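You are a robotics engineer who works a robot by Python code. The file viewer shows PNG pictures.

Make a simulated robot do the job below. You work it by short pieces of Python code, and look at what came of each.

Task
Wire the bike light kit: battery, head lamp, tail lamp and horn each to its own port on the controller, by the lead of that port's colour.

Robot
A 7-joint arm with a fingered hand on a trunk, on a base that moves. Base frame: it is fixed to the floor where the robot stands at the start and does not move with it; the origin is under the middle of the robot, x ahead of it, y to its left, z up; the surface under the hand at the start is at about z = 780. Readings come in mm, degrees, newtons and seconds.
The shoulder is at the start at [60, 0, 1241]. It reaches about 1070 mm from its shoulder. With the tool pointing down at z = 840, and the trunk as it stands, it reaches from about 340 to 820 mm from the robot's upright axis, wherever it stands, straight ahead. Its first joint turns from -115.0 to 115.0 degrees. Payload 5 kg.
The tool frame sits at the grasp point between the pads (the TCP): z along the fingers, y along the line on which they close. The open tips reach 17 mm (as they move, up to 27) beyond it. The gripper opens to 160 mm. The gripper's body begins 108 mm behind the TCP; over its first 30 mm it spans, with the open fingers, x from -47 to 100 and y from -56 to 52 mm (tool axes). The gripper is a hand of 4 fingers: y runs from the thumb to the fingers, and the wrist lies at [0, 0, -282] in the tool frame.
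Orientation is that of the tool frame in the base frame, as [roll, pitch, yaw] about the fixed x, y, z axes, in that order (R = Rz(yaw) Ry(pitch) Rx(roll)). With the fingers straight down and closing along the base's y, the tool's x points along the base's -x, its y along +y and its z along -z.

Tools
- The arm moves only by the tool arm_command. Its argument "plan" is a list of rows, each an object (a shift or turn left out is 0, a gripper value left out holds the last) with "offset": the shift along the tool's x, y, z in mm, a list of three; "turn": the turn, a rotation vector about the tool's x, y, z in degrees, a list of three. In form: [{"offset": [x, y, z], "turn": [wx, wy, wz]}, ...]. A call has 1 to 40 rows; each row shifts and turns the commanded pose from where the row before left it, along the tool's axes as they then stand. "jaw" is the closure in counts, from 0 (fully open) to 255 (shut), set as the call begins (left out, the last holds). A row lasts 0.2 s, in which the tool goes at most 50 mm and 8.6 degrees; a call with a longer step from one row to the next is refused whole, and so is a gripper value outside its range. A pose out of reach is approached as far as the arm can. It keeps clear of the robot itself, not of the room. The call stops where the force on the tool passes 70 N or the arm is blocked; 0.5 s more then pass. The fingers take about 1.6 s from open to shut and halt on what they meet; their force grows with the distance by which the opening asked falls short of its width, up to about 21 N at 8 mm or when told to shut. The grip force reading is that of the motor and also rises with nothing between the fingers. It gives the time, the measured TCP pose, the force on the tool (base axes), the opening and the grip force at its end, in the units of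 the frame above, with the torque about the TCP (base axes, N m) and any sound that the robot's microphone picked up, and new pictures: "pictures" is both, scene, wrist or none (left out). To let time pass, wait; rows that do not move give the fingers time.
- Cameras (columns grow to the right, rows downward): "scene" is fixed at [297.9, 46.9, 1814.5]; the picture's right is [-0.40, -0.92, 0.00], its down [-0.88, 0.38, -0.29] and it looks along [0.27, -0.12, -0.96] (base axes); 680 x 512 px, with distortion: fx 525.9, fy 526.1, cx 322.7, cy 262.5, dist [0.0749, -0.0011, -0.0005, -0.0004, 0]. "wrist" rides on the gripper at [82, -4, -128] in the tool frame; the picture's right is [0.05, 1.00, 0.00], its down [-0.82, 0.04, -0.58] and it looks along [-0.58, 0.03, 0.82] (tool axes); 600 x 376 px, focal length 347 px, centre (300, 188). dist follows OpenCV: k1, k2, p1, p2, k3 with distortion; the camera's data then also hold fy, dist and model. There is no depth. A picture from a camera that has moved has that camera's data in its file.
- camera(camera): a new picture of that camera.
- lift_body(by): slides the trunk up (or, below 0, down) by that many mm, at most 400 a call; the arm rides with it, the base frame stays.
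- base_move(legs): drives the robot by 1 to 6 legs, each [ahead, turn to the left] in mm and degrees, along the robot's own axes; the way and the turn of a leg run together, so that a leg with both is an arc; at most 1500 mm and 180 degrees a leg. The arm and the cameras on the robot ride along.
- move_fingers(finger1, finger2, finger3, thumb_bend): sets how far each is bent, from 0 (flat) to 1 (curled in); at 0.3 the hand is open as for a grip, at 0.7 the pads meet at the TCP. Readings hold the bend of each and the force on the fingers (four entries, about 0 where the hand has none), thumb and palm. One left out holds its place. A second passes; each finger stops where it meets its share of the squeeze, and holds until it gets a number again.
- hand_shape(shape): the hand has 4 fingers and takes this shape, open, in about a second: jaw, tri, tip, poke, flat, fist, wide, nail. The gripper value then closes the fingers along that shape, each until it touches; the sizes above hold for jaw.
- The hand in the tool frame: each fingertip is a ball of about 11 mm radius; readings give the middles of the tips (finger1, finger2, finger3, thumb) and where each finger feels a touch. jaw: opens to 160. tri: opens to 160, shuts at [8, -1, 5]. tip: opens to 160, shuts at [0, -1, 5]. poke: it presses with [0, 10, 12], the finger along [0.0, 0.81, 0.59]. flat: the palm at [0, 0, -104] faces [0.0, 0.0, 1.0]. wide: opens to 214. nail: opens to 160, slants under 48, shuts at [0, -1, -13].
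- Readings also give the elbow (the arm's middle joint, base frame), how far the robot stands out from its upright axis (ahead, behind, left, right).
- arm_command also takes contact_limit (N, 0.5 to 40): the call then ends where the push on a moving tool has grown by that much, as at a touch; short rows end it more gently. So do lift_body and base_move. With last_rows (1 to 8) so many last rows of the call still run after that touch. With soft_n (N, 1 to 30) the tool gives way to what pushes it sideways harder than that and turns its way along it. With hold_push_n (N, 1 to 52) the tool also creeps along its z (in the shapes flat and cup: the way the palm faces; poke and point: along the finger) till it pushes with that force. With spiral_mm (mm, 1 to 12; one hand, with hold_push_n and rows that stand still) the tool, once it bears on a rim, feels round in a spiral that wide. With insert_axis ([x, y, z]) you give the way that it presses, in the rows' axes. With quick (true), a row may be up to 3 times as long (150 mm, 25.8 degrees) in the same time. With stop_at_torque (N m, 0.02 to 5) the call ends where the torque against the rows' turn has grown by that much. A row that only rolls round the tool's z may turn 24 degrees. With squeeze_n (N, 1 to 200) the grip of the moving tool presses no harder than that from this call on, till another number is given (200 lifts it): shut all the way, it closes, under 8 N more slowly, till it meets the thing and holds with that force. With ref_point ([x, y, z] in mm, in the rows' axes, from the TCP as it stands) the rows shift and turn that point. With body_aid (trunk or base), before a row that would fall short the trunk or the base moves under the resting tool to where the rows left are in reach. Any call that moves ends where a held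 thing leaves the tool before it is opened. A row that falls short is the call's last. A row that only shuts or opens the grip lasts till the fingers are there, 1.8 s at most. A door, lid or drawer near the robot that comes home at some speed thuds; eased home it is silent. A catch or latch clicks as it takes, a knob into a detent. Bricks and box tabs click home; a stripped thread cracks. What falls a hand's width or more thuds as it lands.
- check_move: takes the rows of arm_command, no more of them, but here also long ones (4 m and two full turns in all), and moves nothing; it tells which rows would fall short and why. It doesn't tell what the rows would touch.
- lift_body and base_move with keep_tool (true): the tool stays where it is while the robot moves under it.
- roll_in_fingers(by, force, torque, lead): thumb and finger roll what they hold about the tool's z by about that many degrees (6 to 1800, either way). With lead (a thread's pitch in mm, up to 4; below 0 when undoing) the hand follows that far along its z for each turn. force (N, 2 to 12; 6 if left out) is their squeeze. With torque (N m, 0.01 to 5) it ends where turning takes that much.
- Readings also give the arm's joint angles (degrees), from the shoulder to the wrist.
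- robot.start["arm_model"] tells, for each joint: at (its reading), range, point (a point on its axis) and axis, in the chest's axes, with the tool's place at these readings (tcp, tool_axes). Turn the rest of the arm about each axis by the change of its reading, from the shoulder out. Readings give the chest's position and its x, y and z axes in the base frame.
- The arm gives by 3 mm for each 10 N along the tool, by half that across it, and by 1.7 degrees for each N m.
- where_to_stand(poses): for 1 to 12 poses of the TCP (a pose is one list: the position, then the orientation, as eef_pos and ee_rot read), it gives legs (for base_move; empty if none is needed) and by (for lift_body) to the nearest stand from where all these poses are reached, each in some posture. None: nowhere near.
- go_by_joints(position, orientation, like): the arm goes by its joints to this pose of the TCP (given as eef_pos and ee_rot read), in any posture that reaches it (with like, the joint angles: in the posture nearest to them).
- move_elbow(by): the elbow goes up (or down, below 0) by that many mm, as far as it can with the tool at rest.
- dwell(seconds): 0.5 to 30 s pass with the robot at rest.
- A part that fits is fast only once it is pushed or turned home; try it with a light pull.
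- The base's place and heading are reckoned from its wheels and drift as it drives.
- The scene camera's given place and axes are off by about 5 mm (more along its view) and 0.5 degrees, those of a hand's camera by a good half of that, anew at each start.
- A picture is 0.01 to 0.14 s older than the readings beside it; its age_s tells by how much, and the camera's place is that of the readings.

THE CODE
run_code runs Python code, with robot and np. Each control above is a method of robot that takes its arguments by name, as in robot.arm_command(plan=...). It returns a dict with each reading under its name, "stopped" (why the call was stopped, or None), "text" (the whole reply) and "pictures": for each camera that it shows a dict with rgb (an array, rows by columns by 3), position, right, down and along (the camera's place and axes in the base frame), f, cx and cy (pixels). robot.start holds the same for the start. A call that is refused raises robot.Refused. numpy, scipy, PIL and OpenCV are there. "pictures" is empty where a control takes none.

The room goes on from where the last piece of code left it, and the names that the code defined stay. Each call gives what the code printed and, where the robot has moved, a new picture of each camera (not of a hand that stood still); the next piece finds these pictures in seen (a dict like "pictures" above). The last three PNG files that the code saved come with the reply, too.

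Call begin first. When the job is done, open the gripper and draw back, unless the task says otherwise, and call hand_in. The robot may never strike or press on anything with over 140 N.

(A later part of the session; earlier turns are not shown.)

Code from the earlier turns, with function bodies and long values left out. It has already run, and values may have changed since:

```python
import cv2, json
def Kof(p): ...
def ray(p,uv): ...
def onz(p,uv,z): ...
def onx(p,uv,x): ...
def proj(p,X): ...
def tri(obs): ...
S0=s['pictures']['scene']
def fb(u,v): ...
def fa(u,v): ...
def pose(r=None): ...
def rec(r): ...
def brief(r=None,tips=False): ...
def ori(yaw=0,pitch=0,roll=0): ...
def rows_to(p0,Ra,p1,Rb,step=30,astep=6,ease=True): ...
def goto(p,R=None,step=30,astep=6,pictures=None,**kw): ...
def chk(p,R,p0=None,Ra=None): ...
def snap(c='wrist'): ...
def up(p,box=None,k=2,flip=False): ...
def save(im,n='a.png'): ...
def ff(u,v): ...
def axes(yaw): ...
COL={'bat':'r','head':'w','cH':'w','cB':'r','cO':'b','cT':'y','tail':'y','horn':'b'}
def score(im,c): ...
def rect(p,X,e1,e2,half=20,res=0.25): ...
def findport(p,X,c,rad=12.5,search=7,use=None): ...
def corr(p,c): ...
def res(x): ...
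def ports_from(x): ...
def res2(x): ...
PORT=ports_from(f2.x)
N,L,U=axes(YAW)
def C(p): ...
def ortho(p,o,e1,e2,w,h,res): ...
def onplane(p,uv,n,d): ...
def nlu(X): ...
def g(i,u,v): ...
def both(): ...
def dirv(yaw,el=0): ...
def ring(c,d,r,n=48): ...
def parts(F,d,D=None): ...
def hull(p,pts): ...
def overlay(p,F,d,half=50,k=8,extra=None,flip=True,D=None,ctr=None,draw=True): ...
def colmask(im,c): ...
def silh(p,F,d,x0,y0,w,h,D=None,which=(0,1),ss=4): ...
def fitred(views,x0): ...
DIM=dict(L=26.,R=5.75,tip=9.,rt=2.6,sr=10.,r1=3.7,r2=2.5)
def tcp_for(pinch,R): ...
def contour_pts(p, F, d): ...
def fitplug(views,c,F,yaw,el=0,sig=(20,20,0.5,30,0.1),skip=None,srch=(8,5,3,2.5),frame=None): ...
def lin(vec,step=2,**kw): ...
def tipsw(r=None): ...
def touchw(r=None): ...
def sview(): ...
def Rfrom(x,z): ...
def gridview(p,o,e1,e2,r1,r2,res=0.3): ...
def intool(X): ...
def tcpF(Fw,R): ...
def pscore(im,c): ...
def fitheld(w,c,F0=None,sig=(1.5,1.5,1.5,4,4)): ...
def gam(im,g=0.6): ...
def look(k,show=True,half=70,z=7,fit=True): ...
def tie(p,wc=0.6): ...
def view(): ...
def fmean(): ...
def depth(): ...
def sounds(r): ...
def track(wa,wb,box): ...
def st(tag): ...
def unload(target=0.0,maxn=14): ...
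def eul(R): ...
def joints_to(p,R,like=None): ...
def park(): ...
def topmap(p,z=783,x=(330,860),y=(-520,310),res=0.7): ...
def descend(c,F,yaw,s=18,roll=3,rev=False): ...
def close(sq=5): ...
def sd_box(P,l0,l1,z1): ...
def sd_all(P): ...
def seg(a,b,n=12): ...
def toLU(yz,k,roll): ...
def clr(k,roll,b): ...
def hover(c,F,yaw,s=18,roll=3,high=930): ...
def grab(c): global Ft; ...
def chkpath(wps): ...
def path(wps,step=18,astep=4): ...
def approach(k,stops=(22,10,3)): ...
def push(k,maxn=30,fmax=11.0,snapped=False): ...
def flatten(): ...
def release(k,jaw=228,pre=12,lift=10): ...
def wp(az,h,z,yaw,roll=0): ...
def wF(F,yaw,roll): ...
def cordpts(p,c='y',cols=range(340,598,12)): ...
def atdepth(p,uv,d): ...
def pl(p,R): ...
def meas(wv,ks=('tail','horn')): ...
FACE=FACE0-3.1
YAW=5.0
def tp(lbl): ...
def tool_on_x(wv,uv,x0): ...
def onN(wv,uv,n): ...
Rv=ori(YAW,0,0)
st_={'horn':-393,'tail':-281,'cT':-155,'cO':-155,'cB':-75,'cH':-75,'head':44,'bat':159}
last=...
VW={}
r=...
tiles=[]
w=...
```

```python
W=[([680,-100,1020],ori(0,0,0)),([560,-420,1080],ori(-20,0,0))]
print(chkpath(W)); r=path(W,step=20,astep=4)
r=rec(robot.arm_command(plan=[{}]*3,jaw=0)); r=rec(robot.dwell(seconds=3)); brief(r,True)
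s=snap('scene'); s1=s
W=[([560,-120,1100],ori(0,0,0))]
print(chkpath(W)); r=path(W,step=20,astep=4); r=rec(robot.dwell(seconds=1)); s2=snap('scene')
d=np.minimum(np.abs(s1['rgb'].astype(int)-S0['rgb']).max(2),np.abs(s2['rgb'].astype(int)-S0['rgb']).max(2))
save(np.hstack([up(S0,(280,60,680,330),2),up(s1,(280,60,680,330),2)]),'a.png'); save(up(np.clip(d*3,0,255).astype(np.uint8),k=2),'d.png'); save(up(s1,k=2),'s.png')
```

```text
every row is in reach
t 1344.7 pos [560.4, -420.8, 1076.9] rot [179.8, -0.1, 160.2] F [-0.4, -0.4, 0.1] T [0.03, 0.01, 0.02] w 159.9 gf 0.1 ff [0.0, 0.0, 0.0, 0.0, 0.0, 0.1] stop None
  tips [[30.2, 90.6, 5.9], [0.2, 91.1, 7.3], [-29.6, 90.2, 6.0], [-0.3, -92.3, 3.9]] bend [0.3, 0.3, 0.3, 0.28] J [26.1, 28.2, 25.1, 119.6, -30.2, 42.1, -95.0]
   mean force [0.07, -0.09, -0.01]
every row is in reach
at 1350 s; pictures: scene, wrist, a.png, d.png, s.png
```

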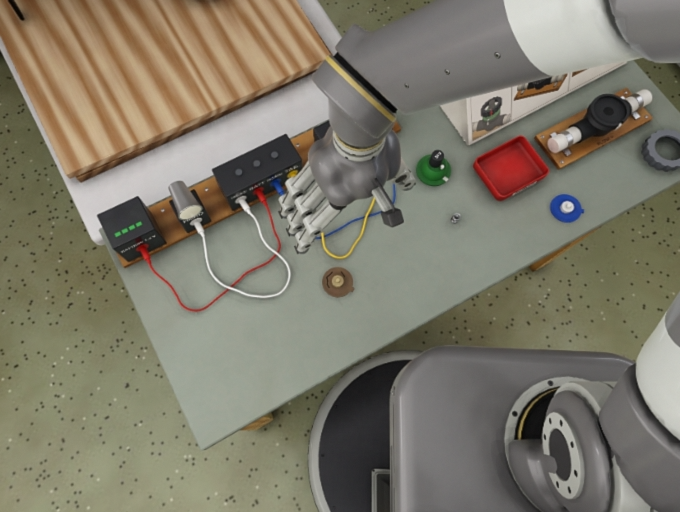

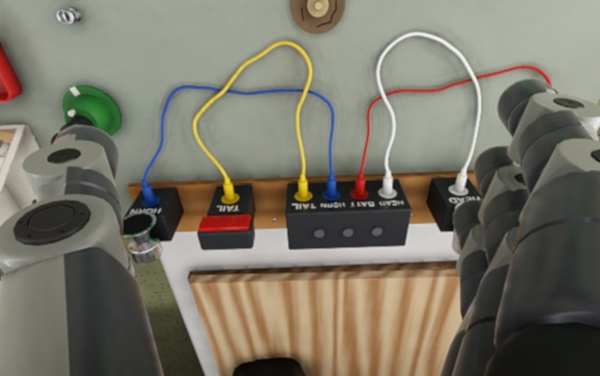

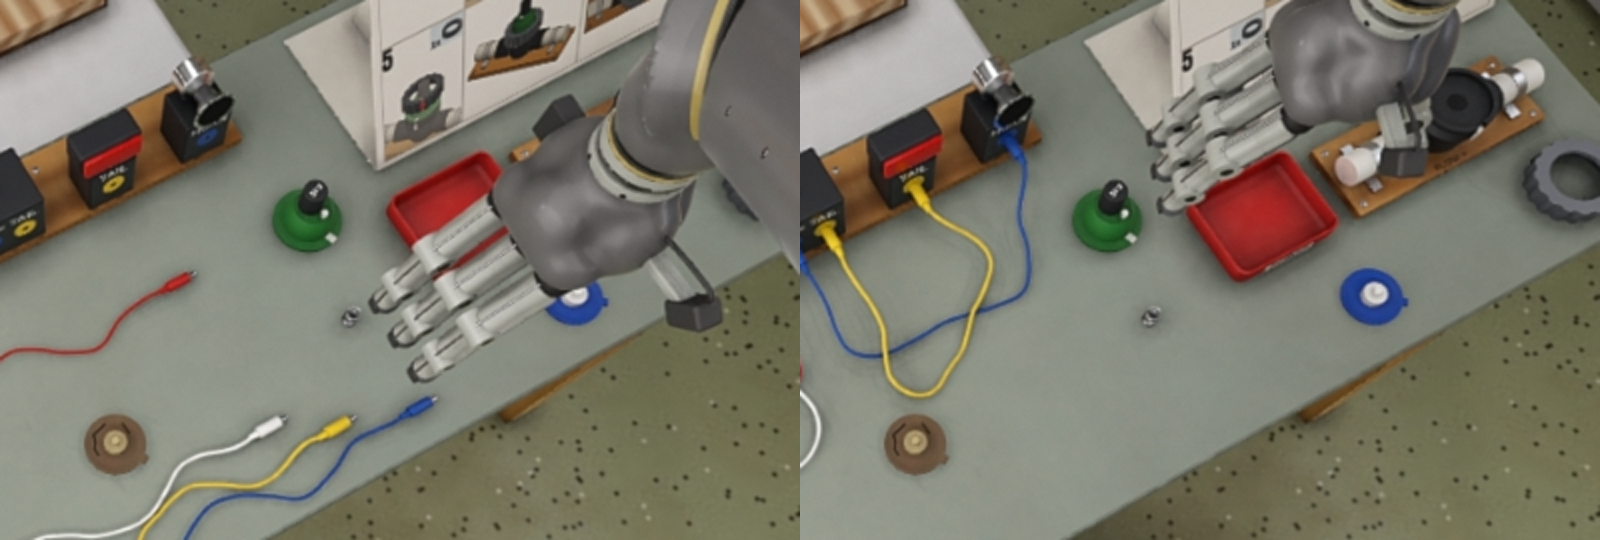

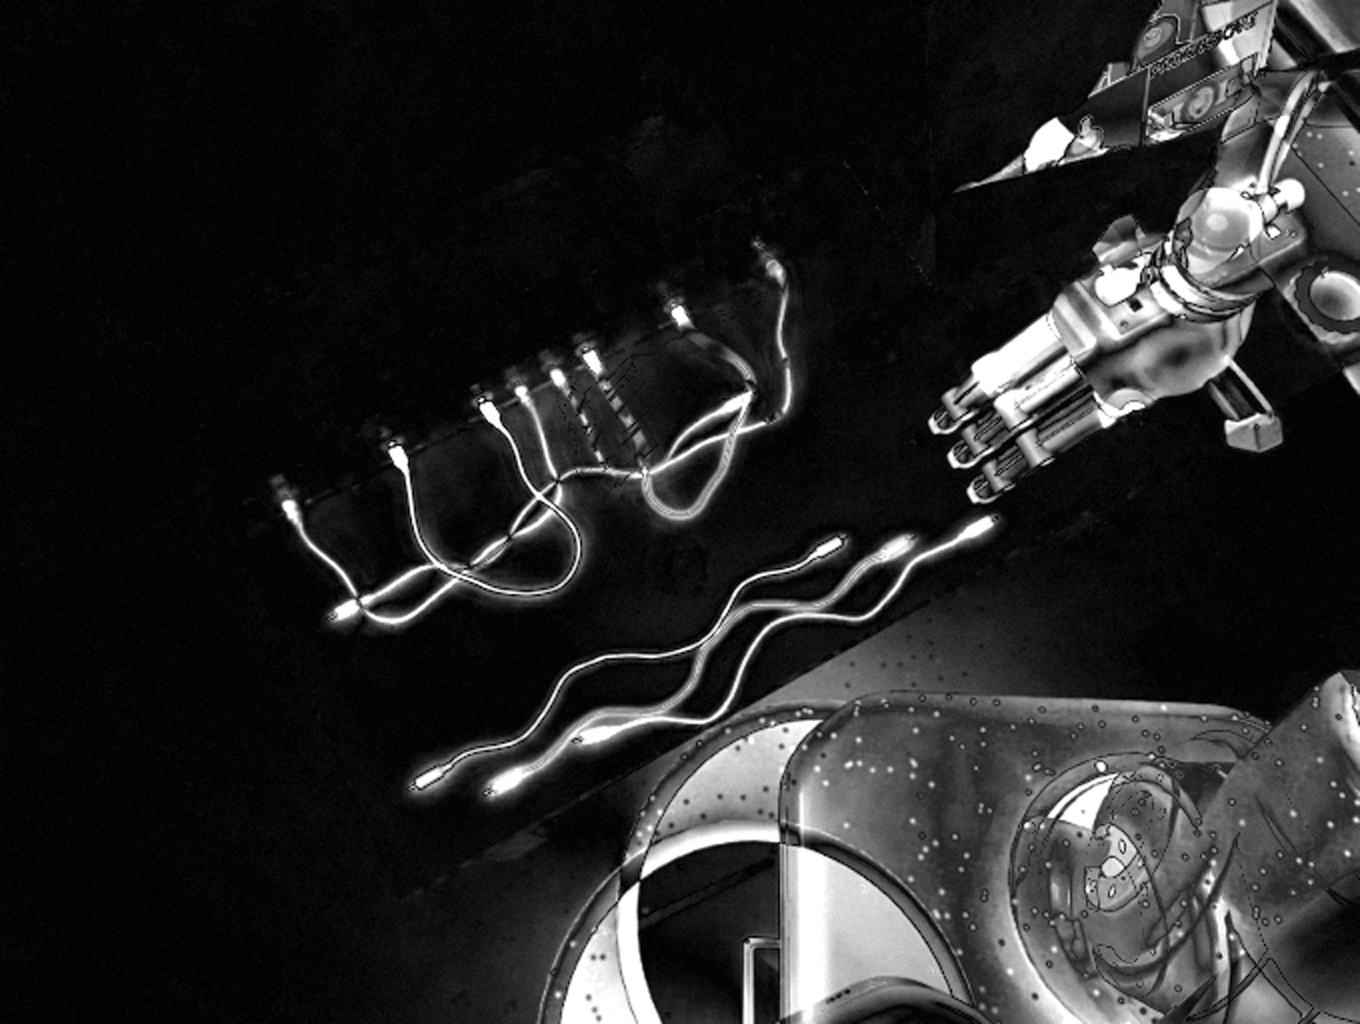

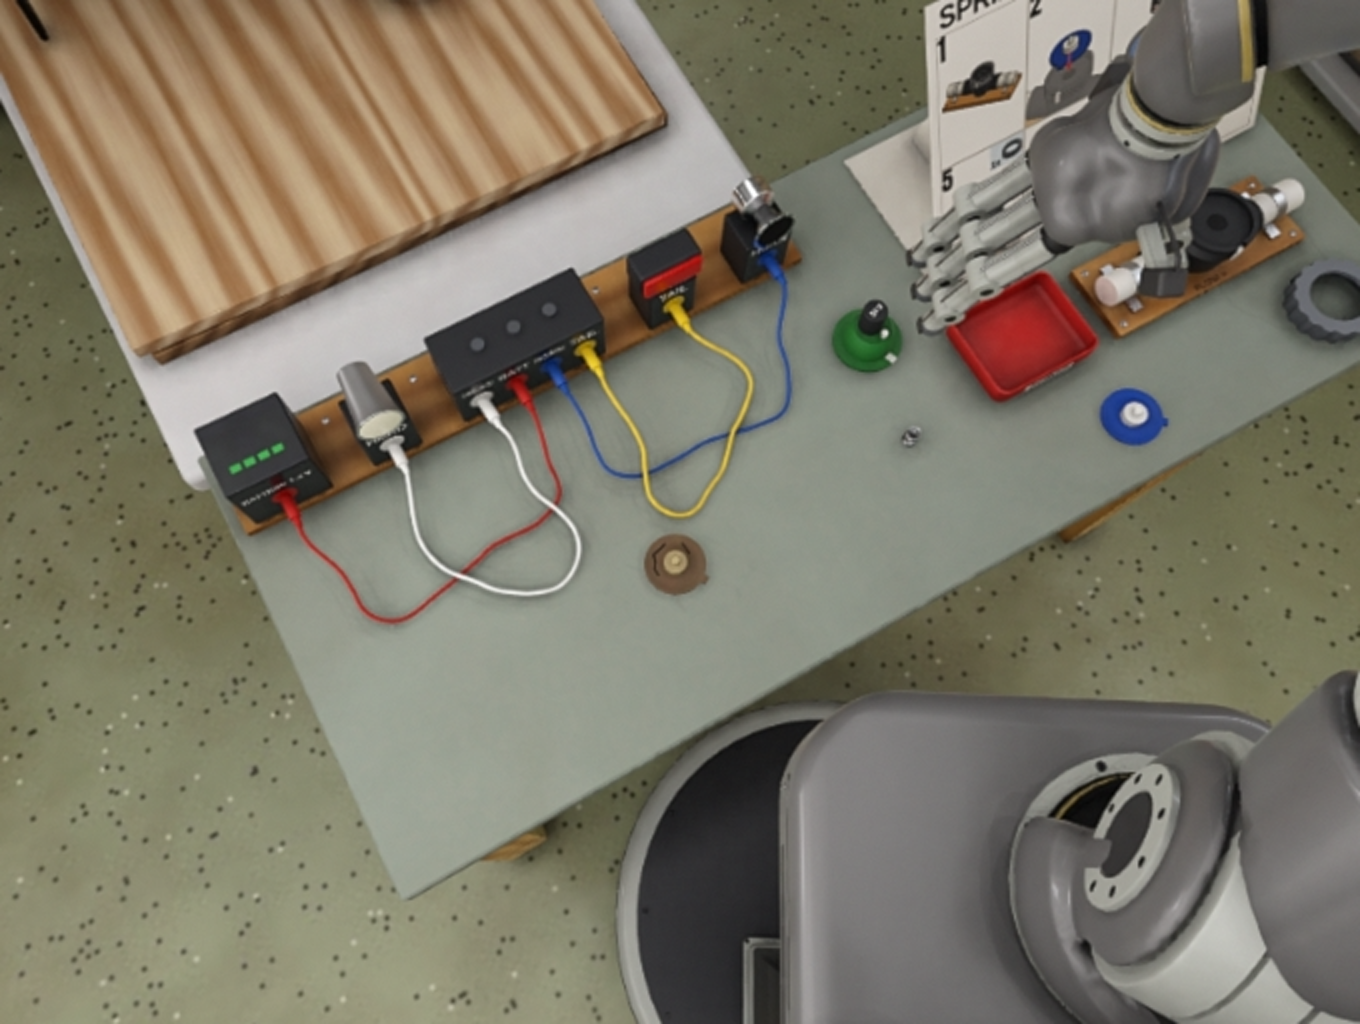

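Request:
hand_in()

```text
Handed in.
```

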